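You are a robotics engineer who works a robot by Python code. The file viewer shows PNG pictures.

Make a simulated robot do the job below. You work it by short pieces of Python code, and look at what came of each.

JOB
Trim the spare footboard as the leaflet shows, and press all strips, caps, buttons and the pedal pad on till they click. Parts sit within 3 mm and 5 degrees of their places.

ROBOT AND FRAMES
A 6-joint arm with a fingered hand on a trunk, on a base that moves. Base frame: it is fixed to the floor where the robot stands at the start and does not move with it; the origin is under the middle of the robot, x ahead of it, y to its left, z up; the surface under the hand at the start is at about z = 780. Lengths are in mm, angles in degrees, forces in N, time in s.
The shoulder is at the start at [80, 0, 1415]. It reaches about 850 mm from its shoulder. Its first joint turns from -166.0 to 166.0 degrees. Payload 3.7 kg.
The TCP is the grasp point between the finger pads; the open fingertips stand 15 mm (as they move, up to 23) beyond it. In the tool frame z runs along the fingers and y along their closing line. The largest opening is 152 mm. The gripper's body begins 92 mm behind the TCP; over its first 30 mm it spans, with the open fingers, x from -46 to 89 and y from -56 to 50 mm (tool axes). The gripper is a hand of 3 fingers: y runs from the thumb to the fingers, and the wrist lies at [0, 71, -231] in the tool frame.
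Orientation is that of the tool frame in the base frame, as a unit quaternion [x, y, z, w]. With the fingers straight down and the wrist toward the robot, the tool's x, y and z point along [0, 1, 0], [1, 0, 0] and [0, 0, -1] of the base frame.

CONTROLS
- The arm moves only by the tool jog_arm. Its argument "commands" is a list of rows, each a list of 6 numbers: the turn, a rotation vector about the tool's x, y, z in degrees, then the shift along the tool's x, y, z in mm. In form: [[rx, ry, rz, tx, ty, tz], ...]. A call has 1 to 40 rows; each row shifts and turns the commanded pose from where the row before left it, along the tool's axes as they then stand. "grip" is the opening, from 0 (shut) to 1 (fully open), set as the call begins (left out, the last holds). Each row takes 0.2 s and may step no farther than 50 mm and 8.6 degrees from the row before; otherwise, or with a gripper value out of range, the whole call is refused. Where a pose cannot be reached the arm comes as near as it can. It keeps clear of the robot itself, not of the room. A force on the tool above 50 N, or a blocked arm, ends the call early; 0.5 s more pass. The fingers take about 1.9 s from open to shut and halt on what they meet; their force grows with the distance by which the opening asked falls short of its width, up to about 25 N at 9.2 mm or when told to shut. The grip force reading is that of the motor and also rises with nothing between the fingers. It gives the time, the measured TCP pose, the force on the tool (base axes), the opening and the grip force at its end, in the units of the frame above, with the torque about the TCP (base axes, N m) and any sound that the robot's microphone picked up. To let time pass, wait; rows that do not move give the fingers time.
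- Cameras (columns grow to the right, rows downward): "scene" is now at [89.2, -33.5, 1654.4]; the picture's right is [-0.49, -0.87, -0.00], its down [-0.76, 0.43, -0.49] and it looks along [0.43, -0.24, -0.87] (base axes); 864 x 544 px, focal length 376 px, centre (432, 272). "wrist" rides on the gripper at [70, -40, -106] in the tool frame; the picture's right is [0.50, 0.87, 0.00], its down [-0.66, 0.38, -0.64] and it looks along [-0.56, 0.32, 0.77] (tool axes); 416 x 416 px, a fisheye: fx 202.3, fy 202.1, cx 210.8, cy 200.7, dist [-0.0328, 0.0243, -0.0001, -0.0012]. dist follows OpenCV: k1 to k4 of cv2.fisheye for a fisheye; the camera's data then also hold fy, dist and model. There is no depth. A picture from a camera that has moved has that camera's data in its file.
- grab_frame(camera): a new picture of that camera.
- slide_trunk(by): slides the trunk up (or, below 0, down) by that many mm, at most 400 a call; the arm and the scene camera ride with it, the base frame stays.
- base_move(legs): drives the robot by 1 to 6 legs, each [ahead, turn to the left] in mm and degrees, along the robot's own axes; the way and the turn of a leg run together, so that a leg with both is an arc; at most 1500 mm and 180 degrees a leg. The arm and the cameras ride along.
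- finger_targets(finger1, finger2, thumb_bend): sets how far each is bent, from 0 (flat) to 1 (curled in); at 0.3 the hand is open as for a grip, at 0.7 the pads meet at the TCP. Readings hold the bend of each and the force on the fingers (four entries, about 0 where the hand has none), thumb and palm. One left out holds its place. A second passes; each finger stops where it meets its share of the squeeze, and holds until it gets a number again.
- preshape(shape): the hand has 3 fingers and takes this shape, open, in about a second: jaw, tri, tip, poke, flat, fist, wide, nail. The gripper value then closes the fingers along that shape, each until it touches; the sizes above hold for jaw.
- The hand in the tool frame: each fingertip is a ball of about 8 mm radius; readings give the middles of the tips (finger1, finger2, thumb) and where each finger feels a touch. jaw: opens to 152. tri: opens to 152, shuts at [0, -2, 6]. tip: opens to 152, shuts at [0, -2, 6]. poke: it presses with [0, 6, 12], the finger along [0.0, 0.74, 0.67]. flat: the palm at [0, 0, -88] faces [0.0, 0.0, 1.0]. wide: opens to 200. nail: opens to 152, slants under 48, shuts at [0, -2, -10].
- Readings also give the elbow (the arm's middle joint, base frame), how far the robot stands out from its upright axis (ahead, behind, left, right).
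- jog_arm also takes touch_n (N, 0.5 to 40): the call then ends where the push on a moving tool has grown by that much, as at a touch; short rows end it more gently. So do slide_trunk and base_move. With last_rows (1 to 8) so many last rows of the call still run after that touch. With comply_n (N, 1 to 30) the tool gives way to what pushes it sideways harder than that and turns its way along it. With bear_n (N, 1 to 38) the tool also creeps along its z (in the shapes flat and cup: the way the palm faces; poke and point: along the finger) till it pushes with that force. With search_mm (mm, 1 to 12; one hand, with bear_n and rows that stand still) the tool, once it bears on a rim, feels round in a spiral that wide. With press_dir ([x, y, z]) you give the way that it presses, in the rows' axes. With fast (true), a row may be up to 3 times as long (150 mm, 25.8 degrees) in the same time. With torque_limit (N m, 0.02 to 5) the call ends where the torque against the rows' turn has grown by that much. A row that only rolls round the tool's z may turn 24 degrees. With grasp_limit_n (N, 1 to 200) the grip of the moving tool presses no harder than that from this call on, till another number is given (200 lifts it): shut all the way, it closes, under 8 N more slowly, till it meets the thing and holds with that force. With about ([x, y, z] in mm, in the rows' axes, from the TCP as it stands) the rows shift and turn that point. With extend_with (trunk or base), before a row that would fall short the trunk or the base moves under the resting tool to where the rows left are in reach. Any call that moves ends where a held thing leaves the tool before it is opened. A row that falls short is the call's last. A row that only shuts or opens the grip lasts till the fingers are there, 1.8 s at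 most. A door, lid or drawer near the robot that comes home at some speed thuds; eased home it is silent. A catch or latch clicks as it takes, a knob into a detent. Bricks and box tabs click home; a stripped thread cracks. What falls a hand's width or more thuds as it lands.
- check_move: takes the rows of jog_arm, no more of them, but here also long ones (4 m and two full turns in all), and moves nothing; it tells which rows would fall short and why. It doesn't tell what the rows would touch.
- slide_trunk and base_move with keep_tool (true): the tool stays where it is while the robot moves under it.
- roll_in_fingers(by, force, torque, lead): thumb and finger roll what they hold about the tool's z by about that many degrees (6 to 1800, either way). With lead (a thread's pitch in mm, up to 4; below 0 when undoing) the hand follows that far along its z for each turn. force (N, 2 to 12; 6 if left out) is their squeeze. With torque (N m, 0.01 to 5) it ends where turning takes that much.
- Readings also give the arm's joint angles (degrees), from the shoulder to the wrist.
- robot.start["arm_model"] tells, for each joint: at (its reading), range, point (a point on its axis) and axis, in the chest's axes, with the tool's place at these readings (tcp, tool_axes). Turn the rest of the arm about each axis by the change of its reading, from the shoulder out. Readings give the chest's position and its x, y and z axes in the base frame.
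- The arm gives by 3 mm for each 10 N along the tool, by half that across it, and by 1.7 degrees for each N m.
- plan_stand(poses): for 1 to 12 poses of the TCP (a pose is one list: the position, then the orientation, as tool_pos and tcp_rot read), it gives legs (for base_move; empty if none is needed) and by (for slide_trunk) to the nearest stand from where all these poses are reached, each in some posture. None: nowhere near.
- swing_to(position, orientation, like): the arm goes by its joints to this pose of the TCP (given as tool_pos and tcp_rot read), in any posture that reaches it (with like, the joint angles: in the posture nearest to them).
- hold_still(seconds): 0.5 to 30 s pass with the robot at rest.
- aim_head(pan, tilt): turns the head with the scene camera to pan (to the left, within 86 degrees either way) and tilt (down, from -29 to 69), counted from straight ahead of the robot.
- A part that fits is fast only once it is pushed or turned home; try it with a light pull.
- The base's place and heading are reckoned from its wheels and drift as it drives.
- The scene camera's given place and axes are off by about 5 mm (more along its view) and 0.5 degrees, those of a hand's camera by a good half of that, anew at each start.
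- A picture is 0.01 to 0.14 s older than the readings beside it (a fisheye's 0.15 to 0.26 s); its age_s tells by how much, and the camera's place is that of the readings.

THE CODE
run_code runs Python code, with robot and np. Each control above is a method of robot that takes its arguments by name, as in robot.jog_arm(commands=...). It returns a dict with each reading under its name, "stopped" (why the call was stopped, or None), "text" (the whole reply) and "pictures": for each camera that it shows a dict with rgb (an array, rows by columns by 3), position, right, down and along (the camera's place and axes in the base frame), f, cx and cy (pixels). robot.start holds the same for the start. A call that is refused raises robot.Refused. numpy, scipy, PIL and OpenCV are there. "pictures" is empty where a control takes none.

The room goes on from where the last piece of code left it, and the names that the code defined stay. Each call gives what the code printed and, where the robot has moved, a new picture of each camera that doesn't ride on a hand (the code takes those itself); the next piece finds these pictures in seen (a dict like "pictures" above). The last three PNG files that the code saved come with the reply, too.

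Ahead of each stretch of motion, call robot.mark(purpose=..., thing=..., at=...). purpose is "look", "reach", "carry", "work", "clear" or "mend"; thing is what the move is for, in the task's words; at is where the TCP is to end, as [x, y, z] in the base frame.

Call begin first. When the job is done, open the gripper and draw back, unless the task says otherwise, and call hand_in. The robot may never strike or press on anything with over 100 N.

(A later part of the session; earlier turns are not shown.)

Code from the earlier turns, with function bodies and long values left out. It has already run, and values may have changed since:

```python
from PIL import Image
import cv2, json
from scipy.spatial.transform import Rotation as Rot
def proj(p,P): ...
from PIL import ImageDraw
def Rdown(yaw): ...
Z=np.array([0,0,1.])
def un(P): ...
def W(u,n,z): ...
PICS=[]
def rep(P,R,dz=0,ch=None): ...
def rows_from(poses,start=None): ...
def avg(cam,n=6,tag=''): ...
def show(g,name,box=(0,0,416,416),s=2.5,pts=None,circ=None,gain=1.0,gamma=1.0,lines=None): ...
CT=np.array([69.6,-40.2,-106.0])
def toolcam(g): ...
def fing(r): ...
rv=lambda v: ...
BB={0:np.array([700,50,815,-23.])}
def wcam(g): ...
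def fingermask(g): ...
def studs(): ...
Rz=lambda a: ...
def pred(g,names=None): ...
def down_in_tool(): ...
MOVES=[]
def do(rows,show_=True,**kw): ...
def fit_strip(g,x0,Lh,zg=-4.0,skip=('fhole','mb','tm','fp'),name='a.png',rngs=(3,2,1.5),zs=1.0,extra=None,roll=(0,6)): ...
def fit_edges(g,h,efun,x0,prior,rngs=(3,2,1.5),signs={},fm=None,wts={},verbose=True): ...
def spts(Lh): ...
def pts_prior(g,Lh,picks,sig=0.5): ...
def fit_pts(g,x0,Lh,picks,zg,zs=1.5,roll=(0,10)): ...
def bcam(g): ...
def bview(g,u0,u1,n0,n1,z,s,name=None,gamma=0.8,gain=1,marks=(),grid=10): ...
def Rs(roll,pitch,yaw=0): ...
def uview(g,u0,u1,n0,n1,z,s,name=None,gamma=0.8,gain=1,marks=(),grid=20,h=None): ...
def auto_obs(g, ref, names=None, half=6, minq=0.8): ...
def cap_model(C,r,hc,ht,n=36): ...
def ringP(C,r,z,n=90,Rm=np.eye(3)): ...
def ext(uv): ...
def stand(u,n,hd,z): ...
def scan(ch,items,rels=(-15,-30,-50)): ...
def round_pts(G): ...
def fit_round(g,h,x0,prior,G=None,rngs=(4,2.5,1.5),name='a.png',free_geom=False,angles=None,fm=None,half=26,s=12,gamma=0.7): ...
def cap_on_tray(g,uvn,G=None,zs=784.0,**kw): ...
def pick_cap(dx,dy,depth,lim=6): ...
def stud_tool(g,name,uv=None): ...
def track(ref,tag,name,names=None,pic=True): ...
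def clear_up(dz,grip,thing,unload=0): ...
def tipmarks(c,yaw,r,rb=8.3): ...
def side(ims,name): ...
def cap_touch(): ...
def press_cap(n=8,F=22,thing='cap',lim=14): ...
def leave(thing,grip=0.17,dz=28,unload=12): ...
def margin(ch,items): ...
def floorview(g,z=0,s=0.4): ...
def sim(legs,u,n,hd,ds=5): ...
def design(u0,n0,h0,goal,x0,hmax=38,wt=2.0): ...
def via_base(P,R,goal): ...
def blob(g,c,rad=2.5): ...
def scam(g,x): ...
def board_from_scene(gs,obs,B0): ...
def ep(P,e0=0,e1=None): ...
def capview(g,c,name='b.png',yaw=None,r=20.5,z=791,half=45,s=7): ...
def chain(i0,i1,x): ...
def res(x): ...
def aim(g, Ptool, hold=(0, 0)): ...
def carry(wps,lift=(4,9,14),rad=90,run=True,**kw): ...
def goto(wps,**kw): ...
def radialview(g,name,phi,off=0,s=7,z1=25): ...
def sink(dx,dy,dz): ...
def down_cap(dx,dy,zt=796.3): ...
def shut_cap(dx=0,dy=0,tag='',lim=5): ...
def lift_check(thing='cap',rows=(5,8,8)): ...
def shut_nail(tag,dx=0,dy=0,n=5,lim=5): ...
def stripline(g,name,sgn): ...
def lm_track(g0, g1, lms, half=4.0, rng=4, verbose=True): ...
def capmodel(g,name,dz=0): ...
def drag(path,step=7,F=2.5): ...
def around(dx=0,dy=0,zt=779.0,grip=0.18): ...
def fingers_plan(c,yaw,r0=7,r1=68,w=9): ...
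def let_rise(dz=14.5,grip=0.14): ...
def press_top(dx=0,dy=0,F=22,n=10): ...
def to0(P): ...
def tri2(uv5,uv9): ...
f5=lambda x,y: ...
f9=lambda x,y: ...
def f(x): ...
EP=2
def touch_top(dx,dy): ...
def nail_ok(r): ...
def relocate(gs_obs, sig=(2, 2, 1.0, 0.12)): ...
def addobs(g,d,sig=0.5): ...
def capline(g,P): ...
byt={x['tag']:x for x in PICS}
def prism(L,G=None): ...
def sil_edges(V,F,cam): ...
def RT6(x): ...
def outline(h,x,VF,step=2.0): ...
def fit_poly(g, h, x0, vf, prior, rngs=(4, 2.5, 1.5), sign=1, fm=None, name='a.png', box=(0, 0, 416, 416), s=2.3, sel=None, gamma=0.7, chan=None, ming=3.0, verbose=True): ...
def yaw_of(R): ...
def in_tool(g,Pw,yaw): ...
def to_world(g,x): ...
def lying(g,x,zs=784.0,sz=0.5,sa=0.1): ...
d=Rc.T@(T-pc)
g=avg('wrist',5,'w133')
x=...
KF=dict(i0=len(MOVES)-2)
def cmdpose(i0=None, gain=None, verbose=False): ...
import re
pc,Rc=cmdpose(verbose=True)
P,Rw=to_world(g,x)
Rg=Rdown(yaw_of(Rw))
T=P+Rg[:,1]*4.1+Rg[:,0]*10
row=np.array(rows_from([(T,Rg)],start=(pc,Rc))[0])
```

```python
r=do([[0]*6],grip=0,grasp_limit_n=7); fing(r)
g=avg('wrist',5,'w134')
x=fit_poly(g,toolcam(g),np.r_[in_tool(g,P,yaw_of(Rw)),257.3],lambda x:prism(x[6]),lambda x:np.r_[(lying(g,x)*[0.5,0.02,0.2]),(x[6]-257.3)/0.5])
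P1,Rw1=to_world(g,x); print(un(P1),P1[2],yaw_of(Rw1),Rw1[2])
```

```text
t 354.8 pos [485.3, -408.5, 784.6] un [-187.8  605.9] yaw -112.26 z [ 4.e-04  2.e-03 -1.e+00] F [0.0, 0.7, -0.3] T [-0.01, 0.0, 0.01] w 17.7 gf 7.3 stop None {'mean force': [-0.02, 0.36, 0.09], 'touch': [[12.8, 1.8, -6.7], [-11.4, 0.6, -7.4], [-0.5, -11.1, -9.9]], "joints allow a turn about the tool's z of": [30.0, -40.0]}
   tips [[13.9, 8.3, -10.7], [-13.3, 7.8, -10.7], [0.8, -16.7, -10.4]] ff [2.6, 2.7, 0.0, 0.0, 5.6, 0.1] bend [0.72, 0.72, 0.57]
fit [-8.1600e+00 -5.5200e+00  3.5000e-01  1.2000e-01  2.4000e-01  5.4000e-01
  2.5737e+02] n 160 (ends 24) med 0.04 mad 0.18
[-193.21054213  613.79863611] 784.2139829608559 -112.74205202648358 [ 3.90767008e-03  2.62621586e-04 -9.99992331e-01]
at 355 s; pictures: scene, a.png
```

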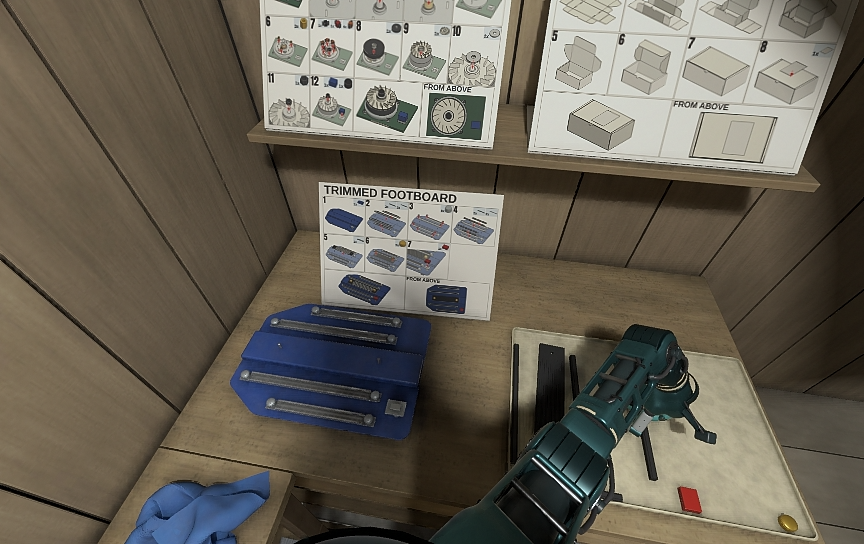

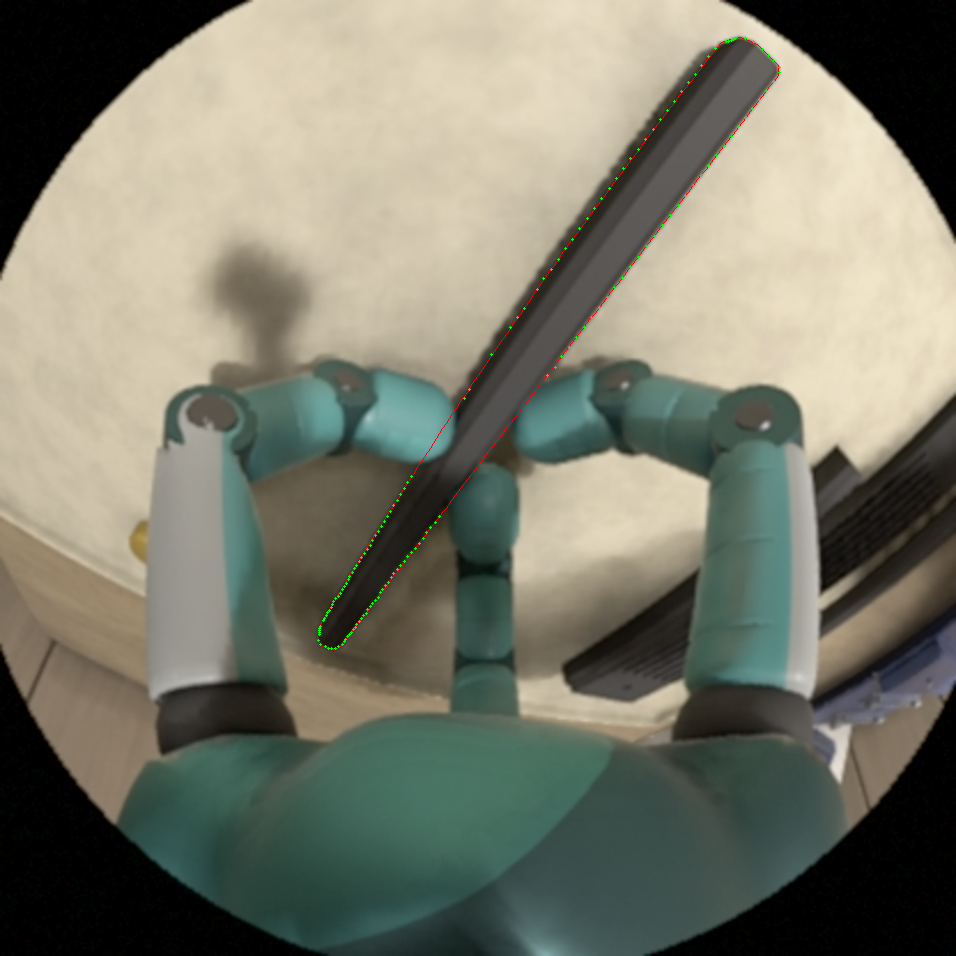

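```python
def Ry(a): return rv(np.array([0,a,0.]))
def chan(name):
    ST=studs(); a,b=ST[name+'L'],ST[name+'R']; C=(a+b)/2; C[2]=BB[EP][2]-6.3; return C,Rdown(BB[EP][3])
def strip_goal(name,x,hend,pitch,along=0.0,across=0.0):
    # tool pose that puts the held strip over the channel, +x end's bottom hend above the channel floor
    C,Rc_=chan(name); L=x[6]; Rs=Rc_@Ry(-pitch); E=C+Rc_[:,0]*(L/2+along)+Rc_[:,1]*across+Z*hend; Ps=E-Rs[:,0]*L/2
    Rm,t=RT6(x); Rt=Rs@Rm.T; return Ps-Rt@t,Rt
xh=x.copy(); T,Rt=strip_goal('FI',xh,14,2.5); print(un(T),T[2],rep(T,Rt))
robot.mark(purpose='carry',thing='long rubber strip',at=[float(v) for v in strip_goal('FI',xh,2,0)[0].round(0)])
r=carry([(W(-150,610,852),Rdown(-107)),(W(150,640,872),Rdown(-64)),(W(un(T)[0]-25,un(T)[1]-2,866),Rz(-2)@Rt),(T,Rt)],lift=(5,9,13),rad=80)
g=avg('wrist',6,'w135')
x=fit_poly(g,toolcam(g),xh,lambda x:prism(x[6]),lambda x:np.r_[(x[:3]-xh[:3])/[0.7,0.7,0.7],(x[3:6]-xh[3:6])/[3,1,1],(x[6]-257.35)/0.1],sign=0)
show(g,'b.png',s=2.3,gamma=0.7)
```

```text
[464.05769874 668.29526424] 827.1721923932676 [7, 37, 69, -19, -71, -147] e0.0 elb [310, 379] z1015
max err 0.0 J6min -95 J7 -149..-122 J4min 53 elbow zmin 970 (n 357)
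[[-173, 607, 827], [-144, 610, 846], [-103, 615, 854], [-62, 619, 858], [-21, 623, 861], [21, 627, 863], [62, 631, 866], [104, 635, 869], [145, 639, 870], [187, 643, 871], [228, 647, 870], [270, 651, 870], [311, 655, 869], [353, 658, 868], [394, 662, 866], [435, 666, 858], [456, 668, 839], [464, 668, 827]]
t 359.5 pos [799.4, 167.7, 829.3] un [465.2 671.4] yaw -22.02 z [ 0.017   0.0428 -0.9989] F [0.6, -0.3, -0.4] T [0.03, 0.0, 0.0] w 15.9 gf 7.3 stop None {'touch': [[10.7, 0.0, -4.8], [-11.2, -0.1, -6.1], [0.2, -12.3, -8.9]], "joints allow a turn about the tool's z of": [60.0, -20.0]}
   tips [[13.2, 6.8, -12.2], [-12.2, 6.6, -10.2], [0.8, -16.7, -10.4]] ff [3.6, 4.5, 0.1, 0.0, 8.2, 0.0] bend [0.73, 0.73, 0.57]
fit [-8.0700e+00 -6.3900e+00 -9.9000e-01  2.5300e+00 -2.0000e-01  4.0000e-01
  2.5736e+02] n 140 (ends 16) med 0.02 mad 0.25
at 359 s; pictures: scene, a.png, b.png
```

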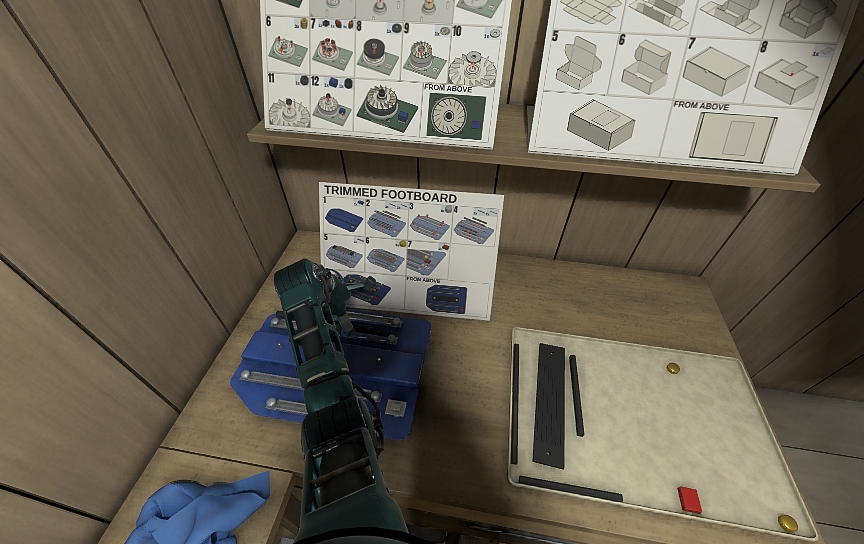

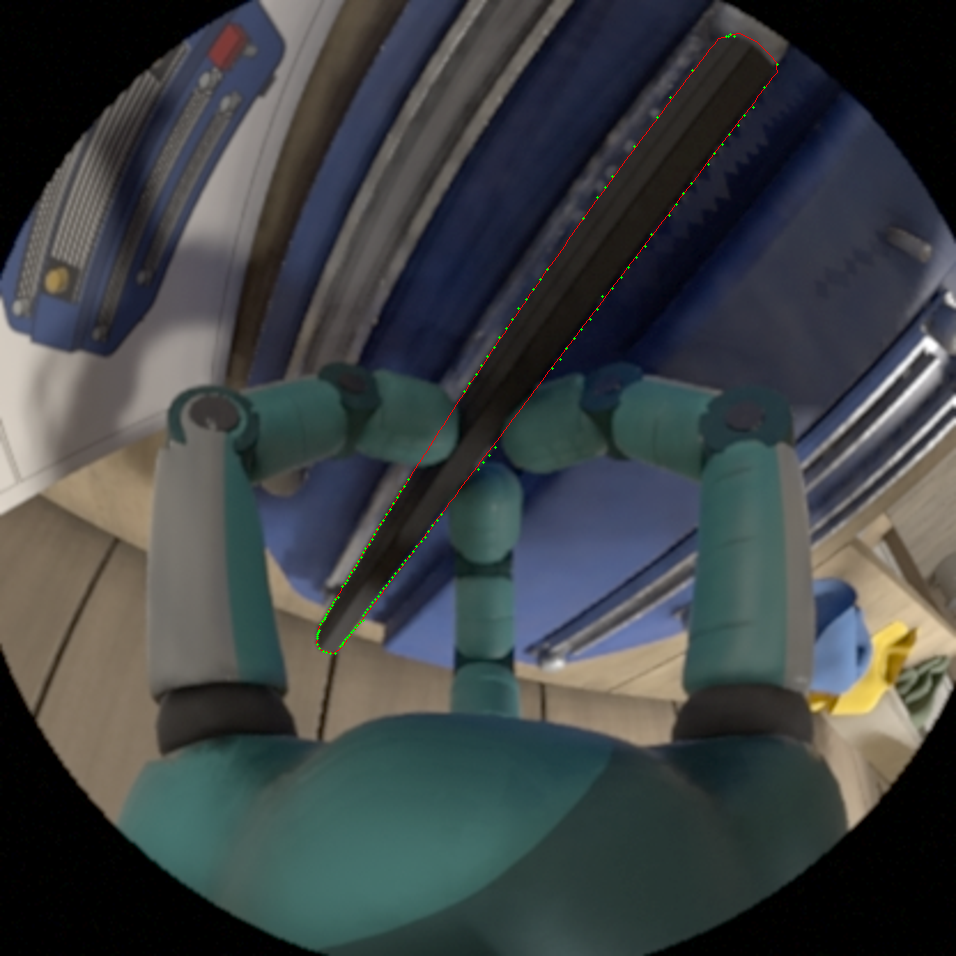

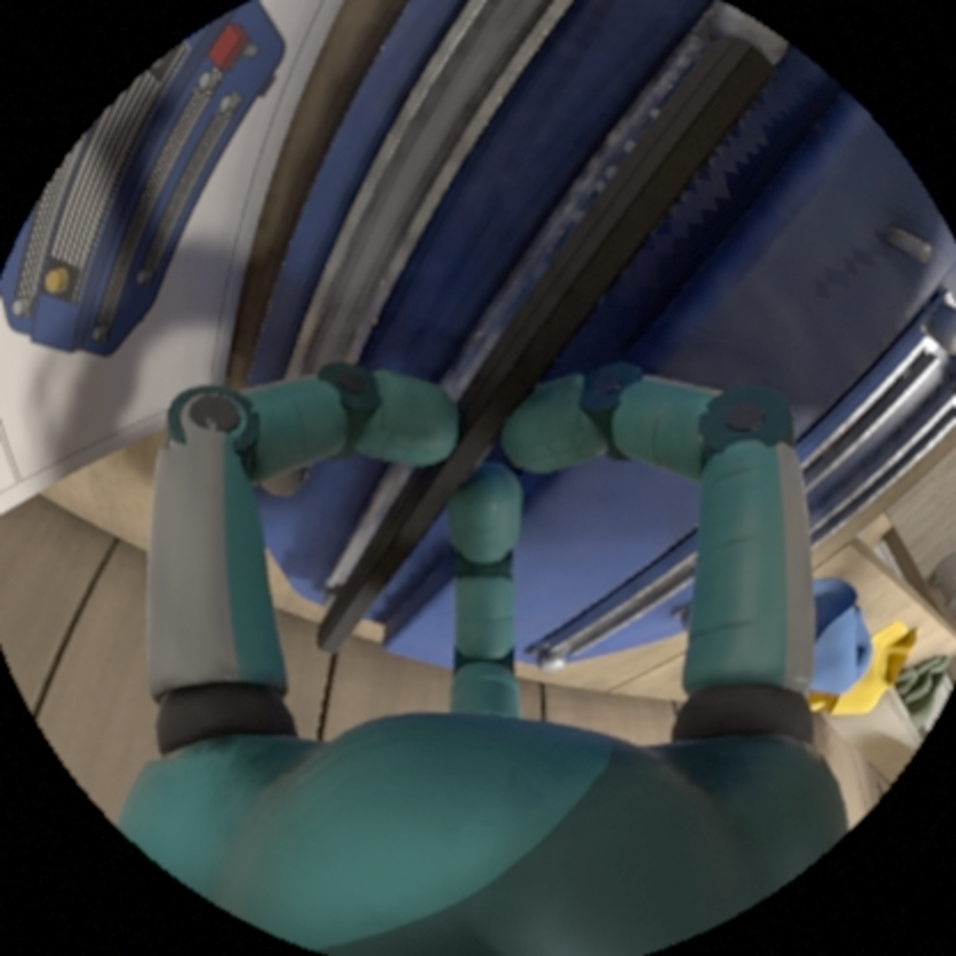

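```python
WL={'FI':258,'NI':258,'FO':176,'NO':176}
def chan_lines(h,name,ys=(-9.4,-6.7,6.7,9.4),hz=6.0):
    C,Rc_=chan(name); xs=np.linspace(-WL[name]/2,WL[name]/2,60); out=[]
    for y in ys: out.append(proj(h,C+xs[:,None]*Rc_[:,0]+y*Rc_[:,1]+hz*Z))
    for sx in (-1,1):
        for a,b in ((-9.4,-6.7),(6.7,9.4)): out.append(proj(h,np.array([C+sx*WL[name]/2*Rc_[:,0]+y*Rc_[:,1]+hz*Z for y in (a,b)])))
    return out
def board_lines(g,chans=('FI','FO','NI','NO'),ys=(-9.4,9.4)):
    h=wcam(g); out=[]
    for c in chans: out+=chan_lines(h,c,ys)+[capmodel(g,c+'L'),capmodel(g,c+'R')]
    return out
show(g,'a.png',s=2.4,gamma=0.6,gain=1.3,lines=board_lines(g),pts=[pred(g)['CR'],pred(g)['CL']])
show(g,'b.png',box=(250,0,370,100),s=9,gamma=0.65,gain=2.2)
print(pred(g)['CR'])
```

```text
[402.63590991 110.72128443]
at 359 s; pictures: a.png, b.png
```

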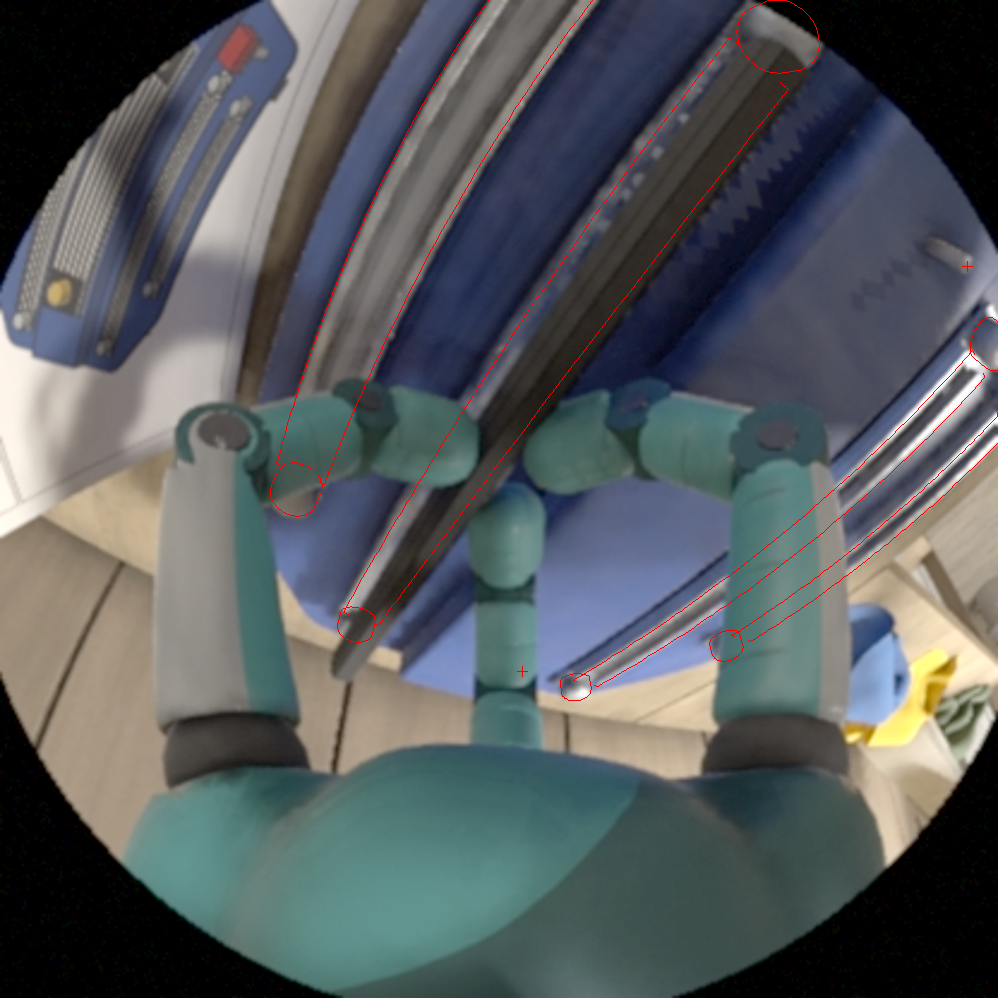

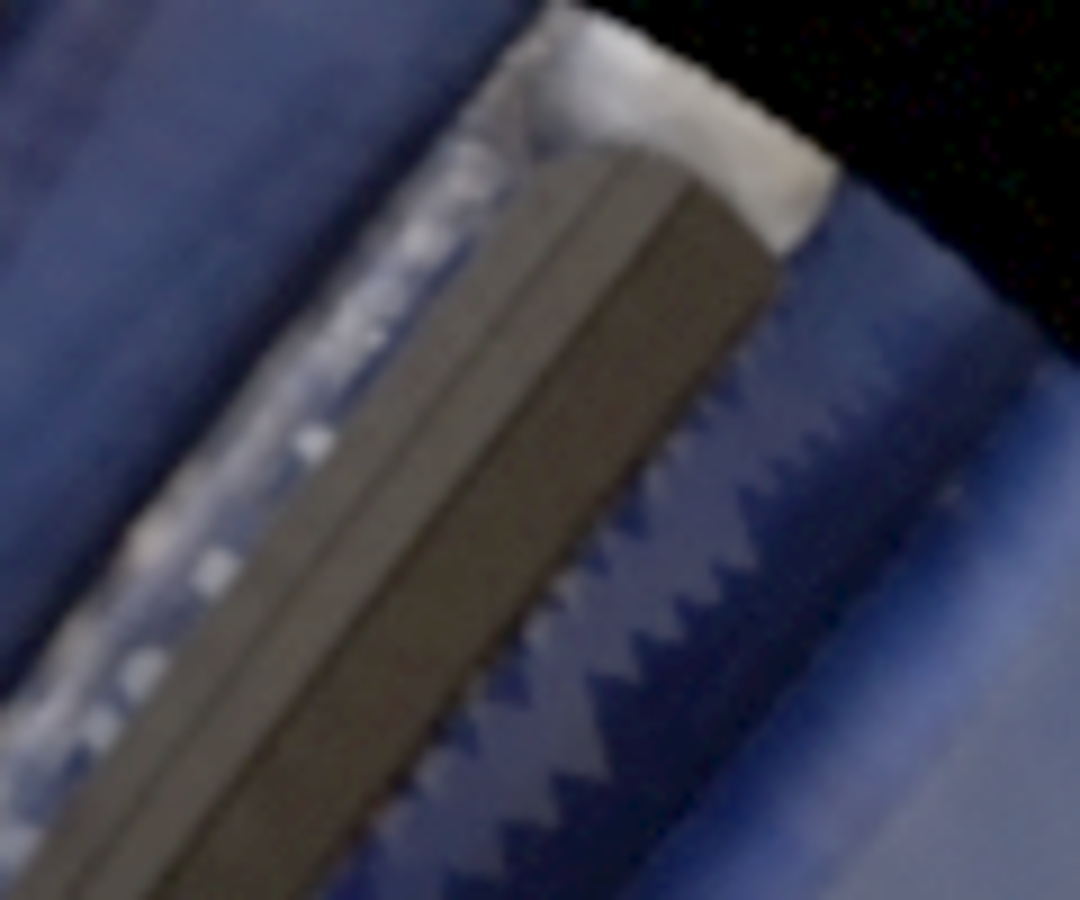

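```python
def cview(g,name,x0,x1,y0,y1,hz,sx,sy,gain=1.5,gamma=0.65,hl=(),vl=(),lines=None):
    # channel frame view: right = +x (toward the right stud), down = +y (toward the robot)
    C,Rc_=chan(name); h=wcam(g); xs=x0+np.arange(int((x1-x0)*sx))/sx; ys=y0+np.arange(int((y1-y0)*sy))/sy; X,Y=np.meshgrid(xs,ys)
    uv=proj(h,C+X[...,None]*Rc_[:,0]+Y[...,None]*Rc_[:,1]+hz*Z).astype(np.float32); im=cv2.remap(g['rgb'],uv[...,0],uv[...,1],cv2.INTER_CUBIC)
    I=Image.fromarray(np.clip(255*(im*gain/255.)**gamma,0,255).astype(np.uint8)); d=ImageDraw.Draw(I)
    for x_ in np.arange(np.ceil(x0/10)*10,x1,10):
        u=(x_-x0)*sx; d.line([(u,0),(u,6)],fill=(255,255,0))
        if sx>3 or x_%50==0: d.text((u-8,8),str(int(x_)),fill=(255,255,0))
    for y in np.arange(np.ceil(y0/5)*5,y1,5): v=(y-y0)*sy; d.line([(0,v),(6,v)],fill=(255,255,0)); d.text((8,v-5),str(int(y)),fill=(255,255,0))
    for y in hl:
        for u in range(0,len(xs),24): d.line([(u,(y-y0)*sy),(u+5,(y-y0)*sy)],fill=(255,0,0))
    for x_ in vl:
        for v in range(0,len(ys),24): d.line([((x_-x0)*sx,v),((x_-x0)*sx,v+5)],fill=(255,0,0))
    cam=np.asarray(h['position'])
    for Ln in (lines or []):
        Q=cam+(Ln-cam)*((C[2]+hz-cam[2])/(Ln[:,2]-cam[2]))[:,None]-C; d.line([((q@Rc_[:,0]-x0)*sx,(q@Rc_[:,1]-y0)*sy) for q in Q],fill=(0,255,0))
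    return I
def in_chan(g,x,name,verbose=True):
    P,Rw=to_world(g,x); C,Rc_=chan(name); Rr=Rc_.T@Rw; e=[Rc_.T@(P+sx*x[6]/2*Rw[:,0]-C)*[1,1,-1] for sx in (1,-1)]
    eul=Rot.from_matrix(Rr).as_euler('xyz',degrees=True)
    if verbose: print('right end (along, across, height)',(e[0]-[x[6]/2,0,0]).round(2),'left end',(e[1]+[x[6]/2,0,0]).round(2),'roll,pitch,yaw',eul.round(2))
    return e,eul
in_chan(g,x,'FI'); C,Rc_=chan('FI'); print('camera in channel frame',(Rc_.T@(wcam(g)['position']-C)).round(1))
cview(g,'FI',-140,150,-70,25,6,4.5,9,hl=(-59.4+1.3,-56.7+1.3,-43.3+1.3,-40.6+1.3,-9.4,-6.7,6.7,9.4),vl=(129,-129)).save('a.png')
def mview(g,x,x0,x1,y0,y1,z,sx,sy,gain=1.5,gamma=0.65):
    Rm,t=RT6(x); h=toolcam(g); xs=x0+np.arange(int((x1-x0)*sx))/sx; ys=y0+np.arange(int((y1-y0)*sy))/sy; X,Y=np.meshgrid(xs,ys)
    uv=proj(h,np.stack([X,Y,np.full_like(X,z)],-1)@Rm.T+t).astype(np.float32); im=cv2.remap(g['rgb'],uv[...,0],uv[...,1],cv2.INTER_CUBIC)
    I=Image.fromarray(np.clip(255*(im*gain/255.)**gamma,0,255).astype(np.uint8)); d=ImageDraw.Draw(I); cam=Rm.T@(CT-t); V,F=prism(x[6])
    for v in V[:6]:
        y=cam[1]+(v[1]-cam[1])*(z-cam[2])/(v[2]-cam[2])
        for u in range(0,len(xs),30): d.line([(u,(y-y0)*sy),(u+5,(y-y0)*sy)],fill=(255,0,0))
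    for v in V[6:]:
        q=cam+(v-cam)*(z-cam[2])/(v[2]-cam[2]); u,w_=(q[0]-x0)*sx,(q[1]-y0)*sy; d.ellipse([u-2,w_-2,u+2,w_+2],fill=(0,255,0))
    return I
A=mview(byt['w134'] if 'w134' in byt else PICS[-2],xh,0,140,-14,14,-6,9,14,gain=1.3); B=mview(g,x,0,140,-14,14,-6,9,14,gain=2.5)
I=Image.new('RGB',(1260,790)); I.paste(A,(0,0)); I.paste(B,(0,396)); I.save('b.png')
print(studs()['FOL']-studs()['FIL'], Rc_.T@(chan('FO')[0]-C))
```

```text
right end (along, across, height) [-1.21 -2.2  16.18] left end [-0.89 -3.26 28.81] roll,pitch,yaw [ 2.51 -2.81  0.24]
camera in channel frame [  80.1  -35.8 -123.4]
[ 14.22428677 -92.41811474   0.        ] [ 40.15022199 -48.10274061   0.        ]
at 359 s; pictures: a.png, b.png
```

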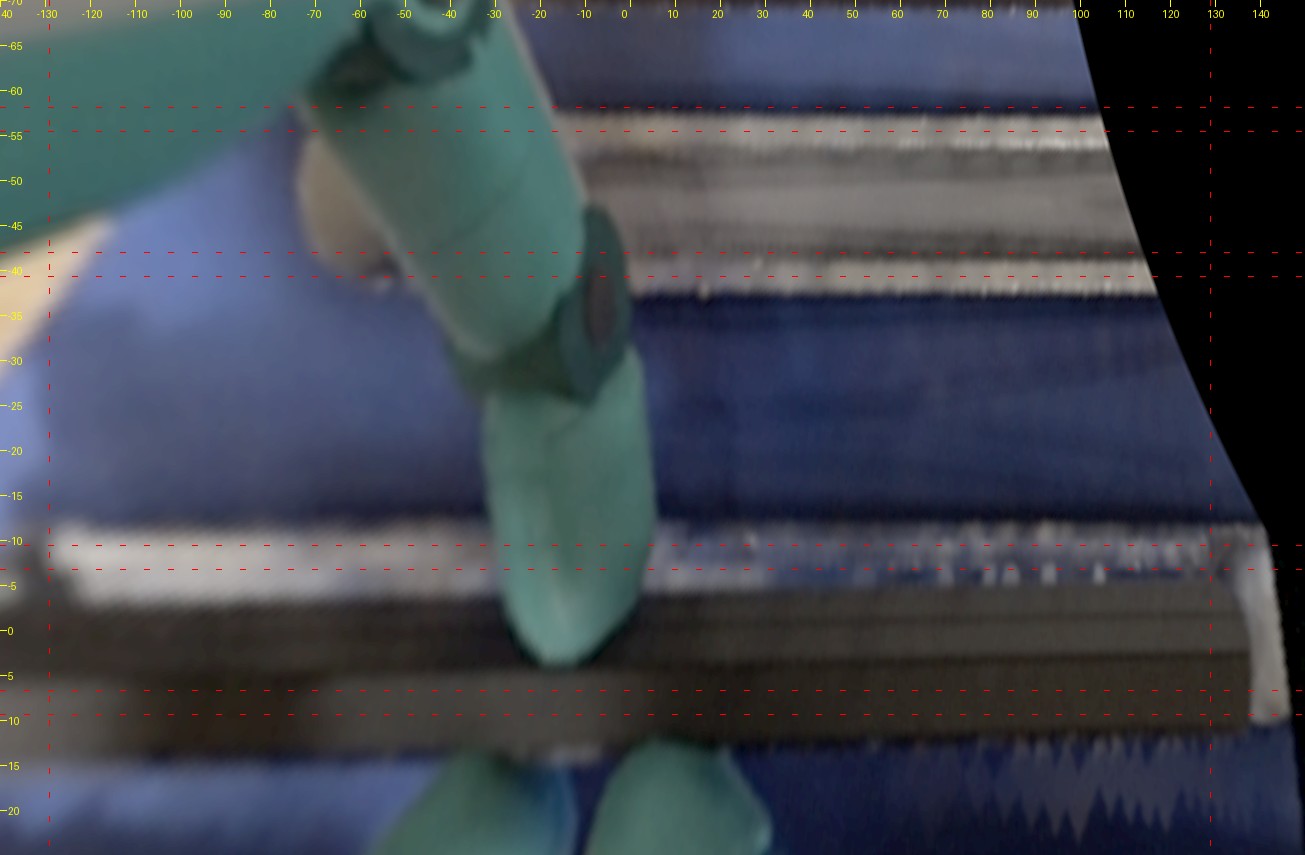

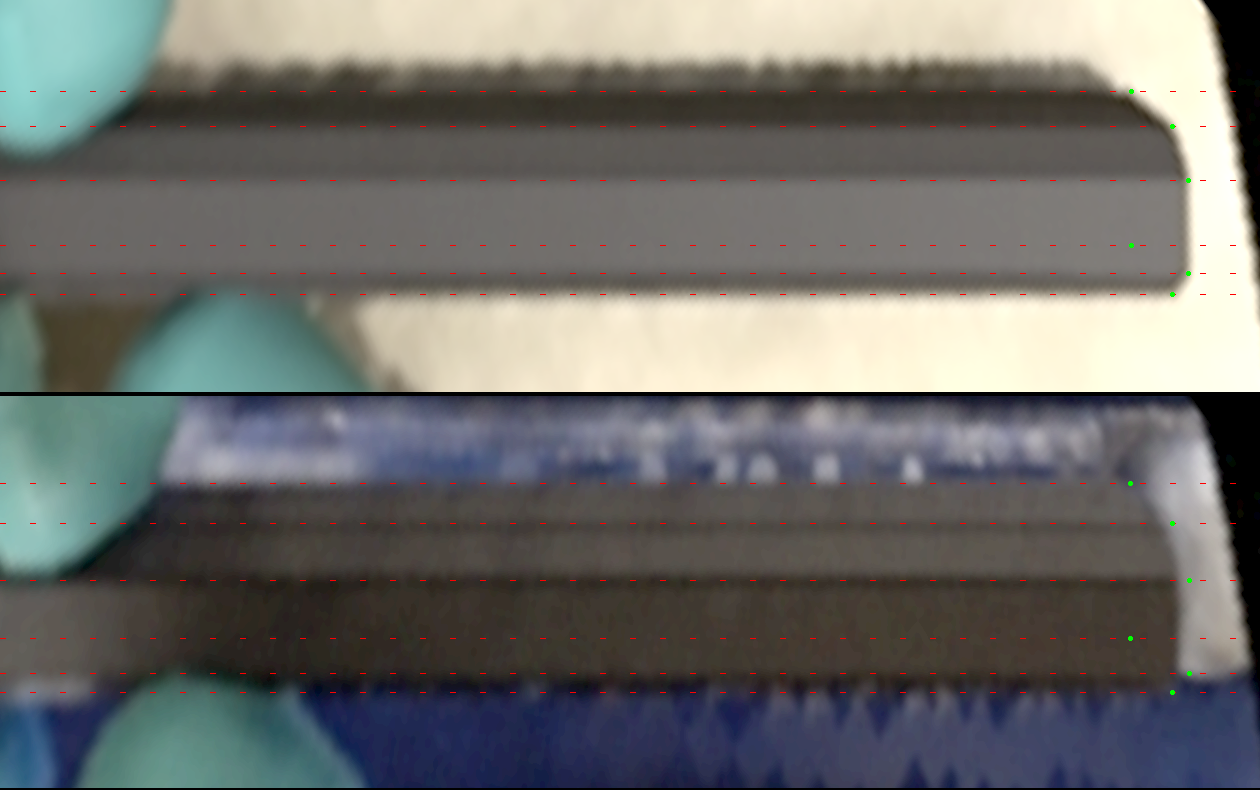

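```python
byt={x_['tag']:x_ for x_ in PICS}
ims=[]
for t in ('w126','w127','w116'):
    gg=byt[t]; print(t,(Rc_.T@(wcam(gg)['position']-C)).round(1))
    ims.append(cview(gg,'FI',-110,20,-62,16,6,3.3,12,hl=(-57.5,-54.8,-41.4,-38.7,-9.4,-6.7,6.7,9.4),gain=0.95,gamma=0.9))
I=Image.new('RGB',(1300,940)); [I.paste(im,(433*i,0)) for i,im in enumerate(ims)]; I.save('a.png')
def cprof(g,name,x0,x1,y0,y1,hz=6,st=0.1):
    C,Rc_=chan(name); h=wcam(g); xs=np.arange(x0,x1,1.0); ys=np.arange(y0,y1,st); X,Y=np.meshgrid(xs,ys)
    uv=proj(h,C+X[...,None]*Rc_[:,0]+Y[...,None]*Rc_[:,1]+hz*Z).astype(np.float32); im=cv2.remap(g['rgb'].astype(np.float32),uv[...,0],uv[...,1],cv2.INTER_CUBIC)
    return ys,im.mean(1)
def edges_of(ys,pf,thr=0.18):
    v=pf[:,0]; gr=np.gradient(cv2.GaussianBlur(v.reshape(-1,1),(0,0),2).ravel()); a=np.abs(gr); k=[i for i in range(1,len(a)-1) if a[i]>=a[i-1] and a[i]>a[i+1] and a[i]>thr*a.max()]
    return [(round(float(ys[i]),1),round(float(gr[i]*10))) for i in k]
for t,xa,xb in (('w126',-80,-40),('w126',-30,10),('w127',-80,-40),('w135',10,50),('w135',60,100),('w135',100,125),('w135',-110,-60)):
    gg=byt[t]; print(t,xa,'FI',edges_of(*cprof(gg,'FI',xa,xb,-16,16)),'\n      FO',edges_of(*cprof(gg,'FI',xa,xb,-62,-33)))
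```

```text
w126 [ -71.5  -38.2 -130.9]
w127 [ -72.4  -39.6 -115.8]
w116 [  -8.4 -110.6 -127.3]
w126 -80 FI [(-9.9, 128), (1.7, -44), (4.3, -42), (6.1, 132), (9.0, -99)] 
      FO [(-56.7, 33), (-40.7, 18), (-38.9, 28), (-37.7, -76)]
w126 -30 FI [(-10.0, 127), (2.4, -63), (6.0, 149), (8.8, -97)] 
      FO [(-40.8, 17), (-38.8, 9), (-37.7, -22)]
w127 -80 FI [(-10.0, 149), (1.6, -53), (3.7, -36), (5.9, 143), (8.7, -98)] 
      FO [(-56.4, 31), (-54.6, 17), (-40.7, 20), (-38.9, 33), (-37.8, -84)]
w135 10 FI [(-14.7, -3), (-11.8, 11), (-10.5, 10), (-8.9, -4), (-7.3, 4), (-4.6, -13), (-1.4, -3), (-0.2, 3), (3.2, -5), (11.7, -4), (13.4, 3)] 
      FO [(-57.0, 43), (-53.9, -21), (-49.1, 9), (-45.3, -9), (-40.9, 16), (-37.7, -36)]
w135 60 FI [(-11.8, 20), (-8.7, -10), (-5.1, -4), (-1.9, -4), (-0.7, 4), (2.7, -9), (11.0, -5)] 
      FO [(-59.7, -10), (-56.9, 54), (-54.8, 14), (-53.6, -48), (-50.0, 12), (-44.3, -13), (-40.9, 41), (-37.6, -57)]
w135 100 FI [(-14.3, -3), (-11.7, 15), (-10.2, 19), (-8.4, -11), (-6.9, -13), (-5.8, 4), (-2.2, -6), (-1.0, 4), (2.4, -11), (3.5, 4), (10.5, -5), (12.1, 4)] 
      FO [(-56.8, 14), (-53.6, -16), (-43.4, -9), (-40.9, 32), (-37.6, -46)]
w135 -110 FI [(-10.4, 29), (-3.6, -29), (15.2, 9)] 
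      FO [(-61.4, -1), (-59.0, 1), (-57.4, 1), (-54.5, 3), (-52.1, 3), (-50.7, 2), (-49.5, 2), (-48.3, 2), (-41.0, -1), (-39.7, -1), (-37.4, -1), (-33.8, -1)]
at 359 s; pictures: a.png
```

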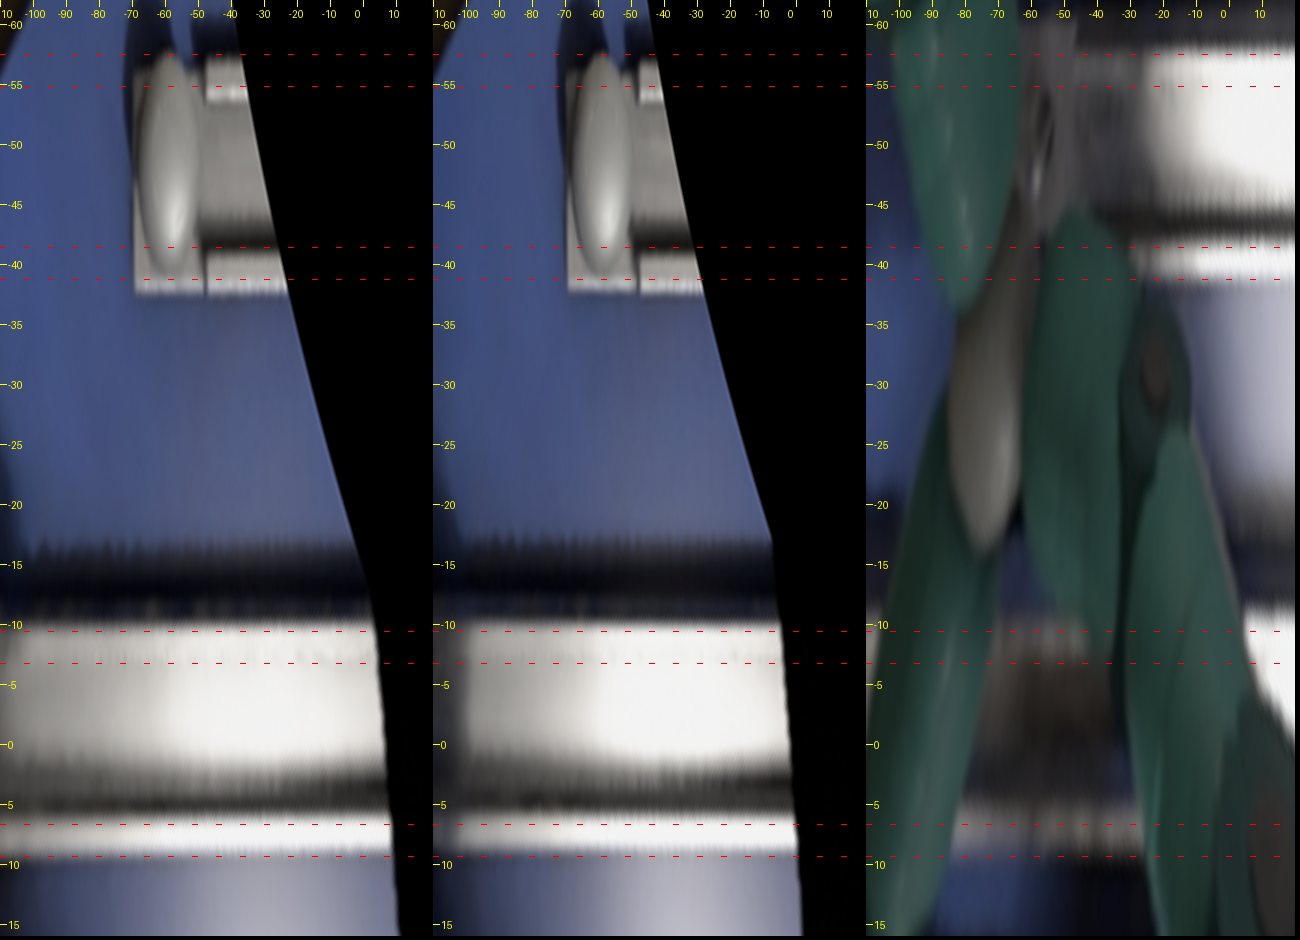

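```python
def mprof_edges(g,x,xa,xb,z=-6,y0=-12,y1=12):
    Rm,t=RT6(x); h=toolcam(g); xs=np.arange(xa,xb,1.0); ys=np.arange(y0,y1,0.1); X,Y=np.meshgrid(xs,ys)
    uv=proj(h,np.stack([X,Y,np.full_like(X,z)],-1)@Rm.T+t).astype(np.float32); im=cv2.remap(g['rgb'].astype(np.float32),uv[...,0],uv[...,1],cv2.INTER_CUBIC).mean(1)
    cam=Rm.T@(CT-t); V,F=prism(x[6]); print('model',[round(cam[1]+(v[1]-cam[1])*(z-cam[2])/(v[2]-cam[2]),1) for v in V[[0,5,4,3,2]]],'seen',edges_of(ys,im,0.15))
def fit_held(g,xh,x0=None,sp=(0.7,0.5,1.2,3,1.5,1.5),rngs=(2.5,1.5,1.2),name='a.png',**kw):
    return fit_poly(g,toolcam(g),xh if x0 is None else x0,lambda x:prism(x[6]),lambda x:np.r_[(x[:6]-xh[:6])/sp,(x[6]-xh[6])/0.05],sign=1,rngs=rngs,ming=2.5,name=name,gamma=0.55,**kw)
xp=xh.copy(); xp[1]=-6.2
x=fit_held(g,xp,x0=x,chan=(0.2,0.2,0.9))
in_chan(g,x,'FI')
for a,b in ((30,60),(70,100),(100,122),(-110,-60)): mprof_edges(g,x,a,b)
mview(g,x,0,140,-14,14,-6,9,14,gain=2.5).save('b.png')
```

```text
fit [-8.3400e+00 -6.6600e+00 -1.3500e+00  3.0700e+00 -3.0000e-02  3.6000e-01
  2.5737e+02] n 138 (ends 13) med -0.04 mad 0.22
right end (along, across, height) [-1.45 -2.57 16.94] left end [-1.18 -3.42 28.78] roll,pitch,yaw [ 3.05 -2.64  0.19]
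model [np.float64(-7.8), np.float64(-4.8), np.float64(-0.7), np.float64(5.9), np.float64(7.2)] seen [(-11.3, -5), (-10.1, 2), (-7.8, -11), (-6.4, 2), (-5.1, -4), (-4.0, 4), (-1.2, -7), (-0.0, 2), (6.0, -4), (7.4, 3)]
model [np.float64(-7.8), np.float64(-4.8), np.float64(-0.7), np.float64(5.9), np.float64(7.2)] seen [(-11.8, 2), (-10.8, -12), (-9.1, -2), (-7.8, -7), (-5.1, -5), (-4.1, 5), (-1.2, -11), (-0.1, 4), (5.9, -6), (7.2, 2)]
model [np.float64(-7.8), np.float64(-4.8), np.float64(-0.7), np.float64(5.9), np.float64(7.2)] seen [(-11.7, 16), (-10.3, -11), (-9.1, -15), (-8.1, 4), (-5.0, -7), (-4.1, 5), (-1.1, -12), (-0.1, 4), (5.9, -6), (7.3, 5)]
model [np.float64(-7.8), np.float64(-4.8), np.float64(-0.7), np.float64(5.9), np.float64(7.2)] seen [(-11.0, -6), (-7.8, -29), (-0.5, 9), (7.0, 14), (11.4, -5)]
at 359 s; pictures: a.png, b.png
```

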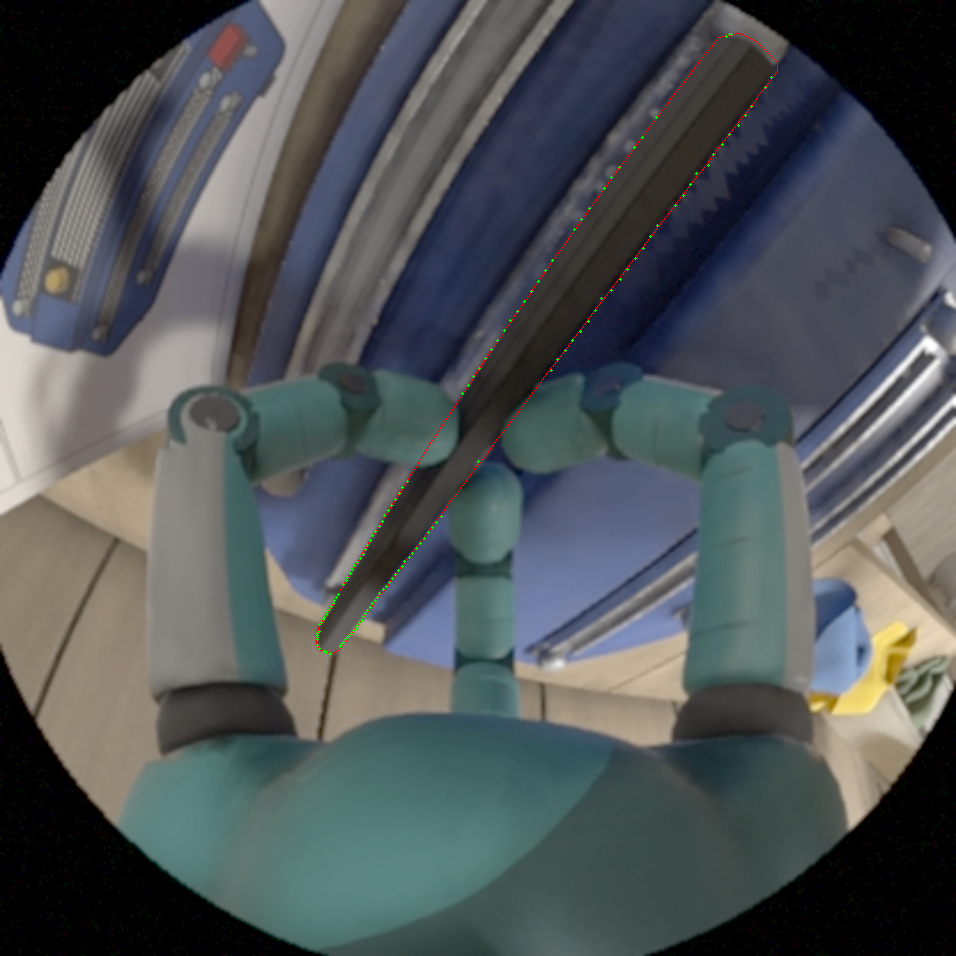

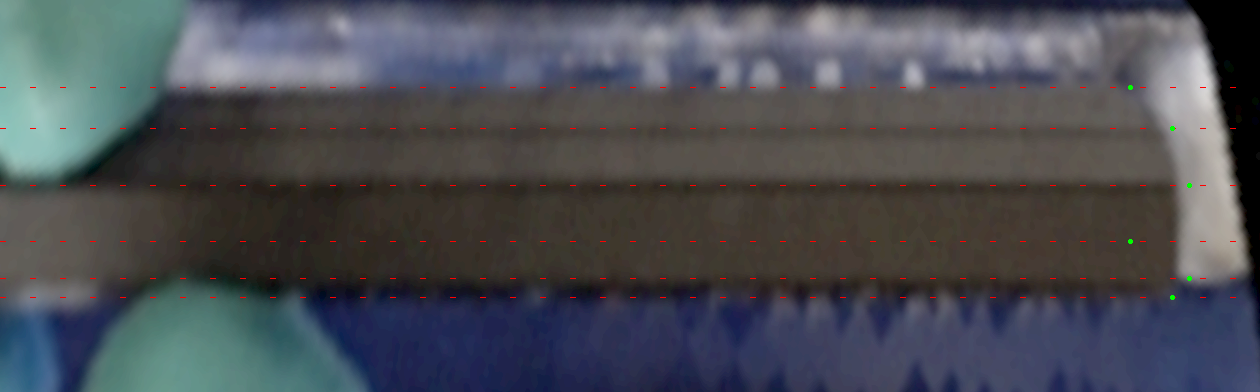

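```python
YY,XX=np.mgrid[:416,:416]
def fmask(g): return fingermask(g)&(YY>120)
def valid_px(uv): return (np.hypot(uv[...,0]-210.8,uv[...,1]-200.7)<222)&(uv[...,0]>2)&(uv[...,0]<413)&(uv[...,1]>2)&(uv[...,1]<413)
x=fit_held(g,xp,x0=x,chan=(0.2,0.2,0.9),fm=fmask(g),box=(270,0,360,70),s=10)
in_chan(g,x,'FI')
x0t=fit_poly(byt['w134'],toolcam(g),xh,lambda x:prism(x[6]),lambda x:np.r_[(lying(byt['w134'],x)*[0.5,0.02,0.2]),(x[6]-257.3)/0.5],fm=fmask(byt['w134']),box=(270,0,360,70),s=10,name='b.png',chan=(0.2,0.2,0.9),rngs=(2.5,1.5))
```

```text
fit [ -8.59  -6.44  -0.62   2.38  -0.32   0.4  257.37] n 135 (ends 19) med -0.06 mad 0.19
right end (along, across, height) [-1.76 -2.27 15.58] left end [-1.43 -3.29 28.72] roll,pitch,yaw [ 2.36 -2.93  0.23]
fit [ -8.69  -5.77  -0.44   0.28   0.46   0.44 257.32] n 158 (ends 24) med -0.01 mad 0.16
at 359 s; pictures: a.png, b.png
```

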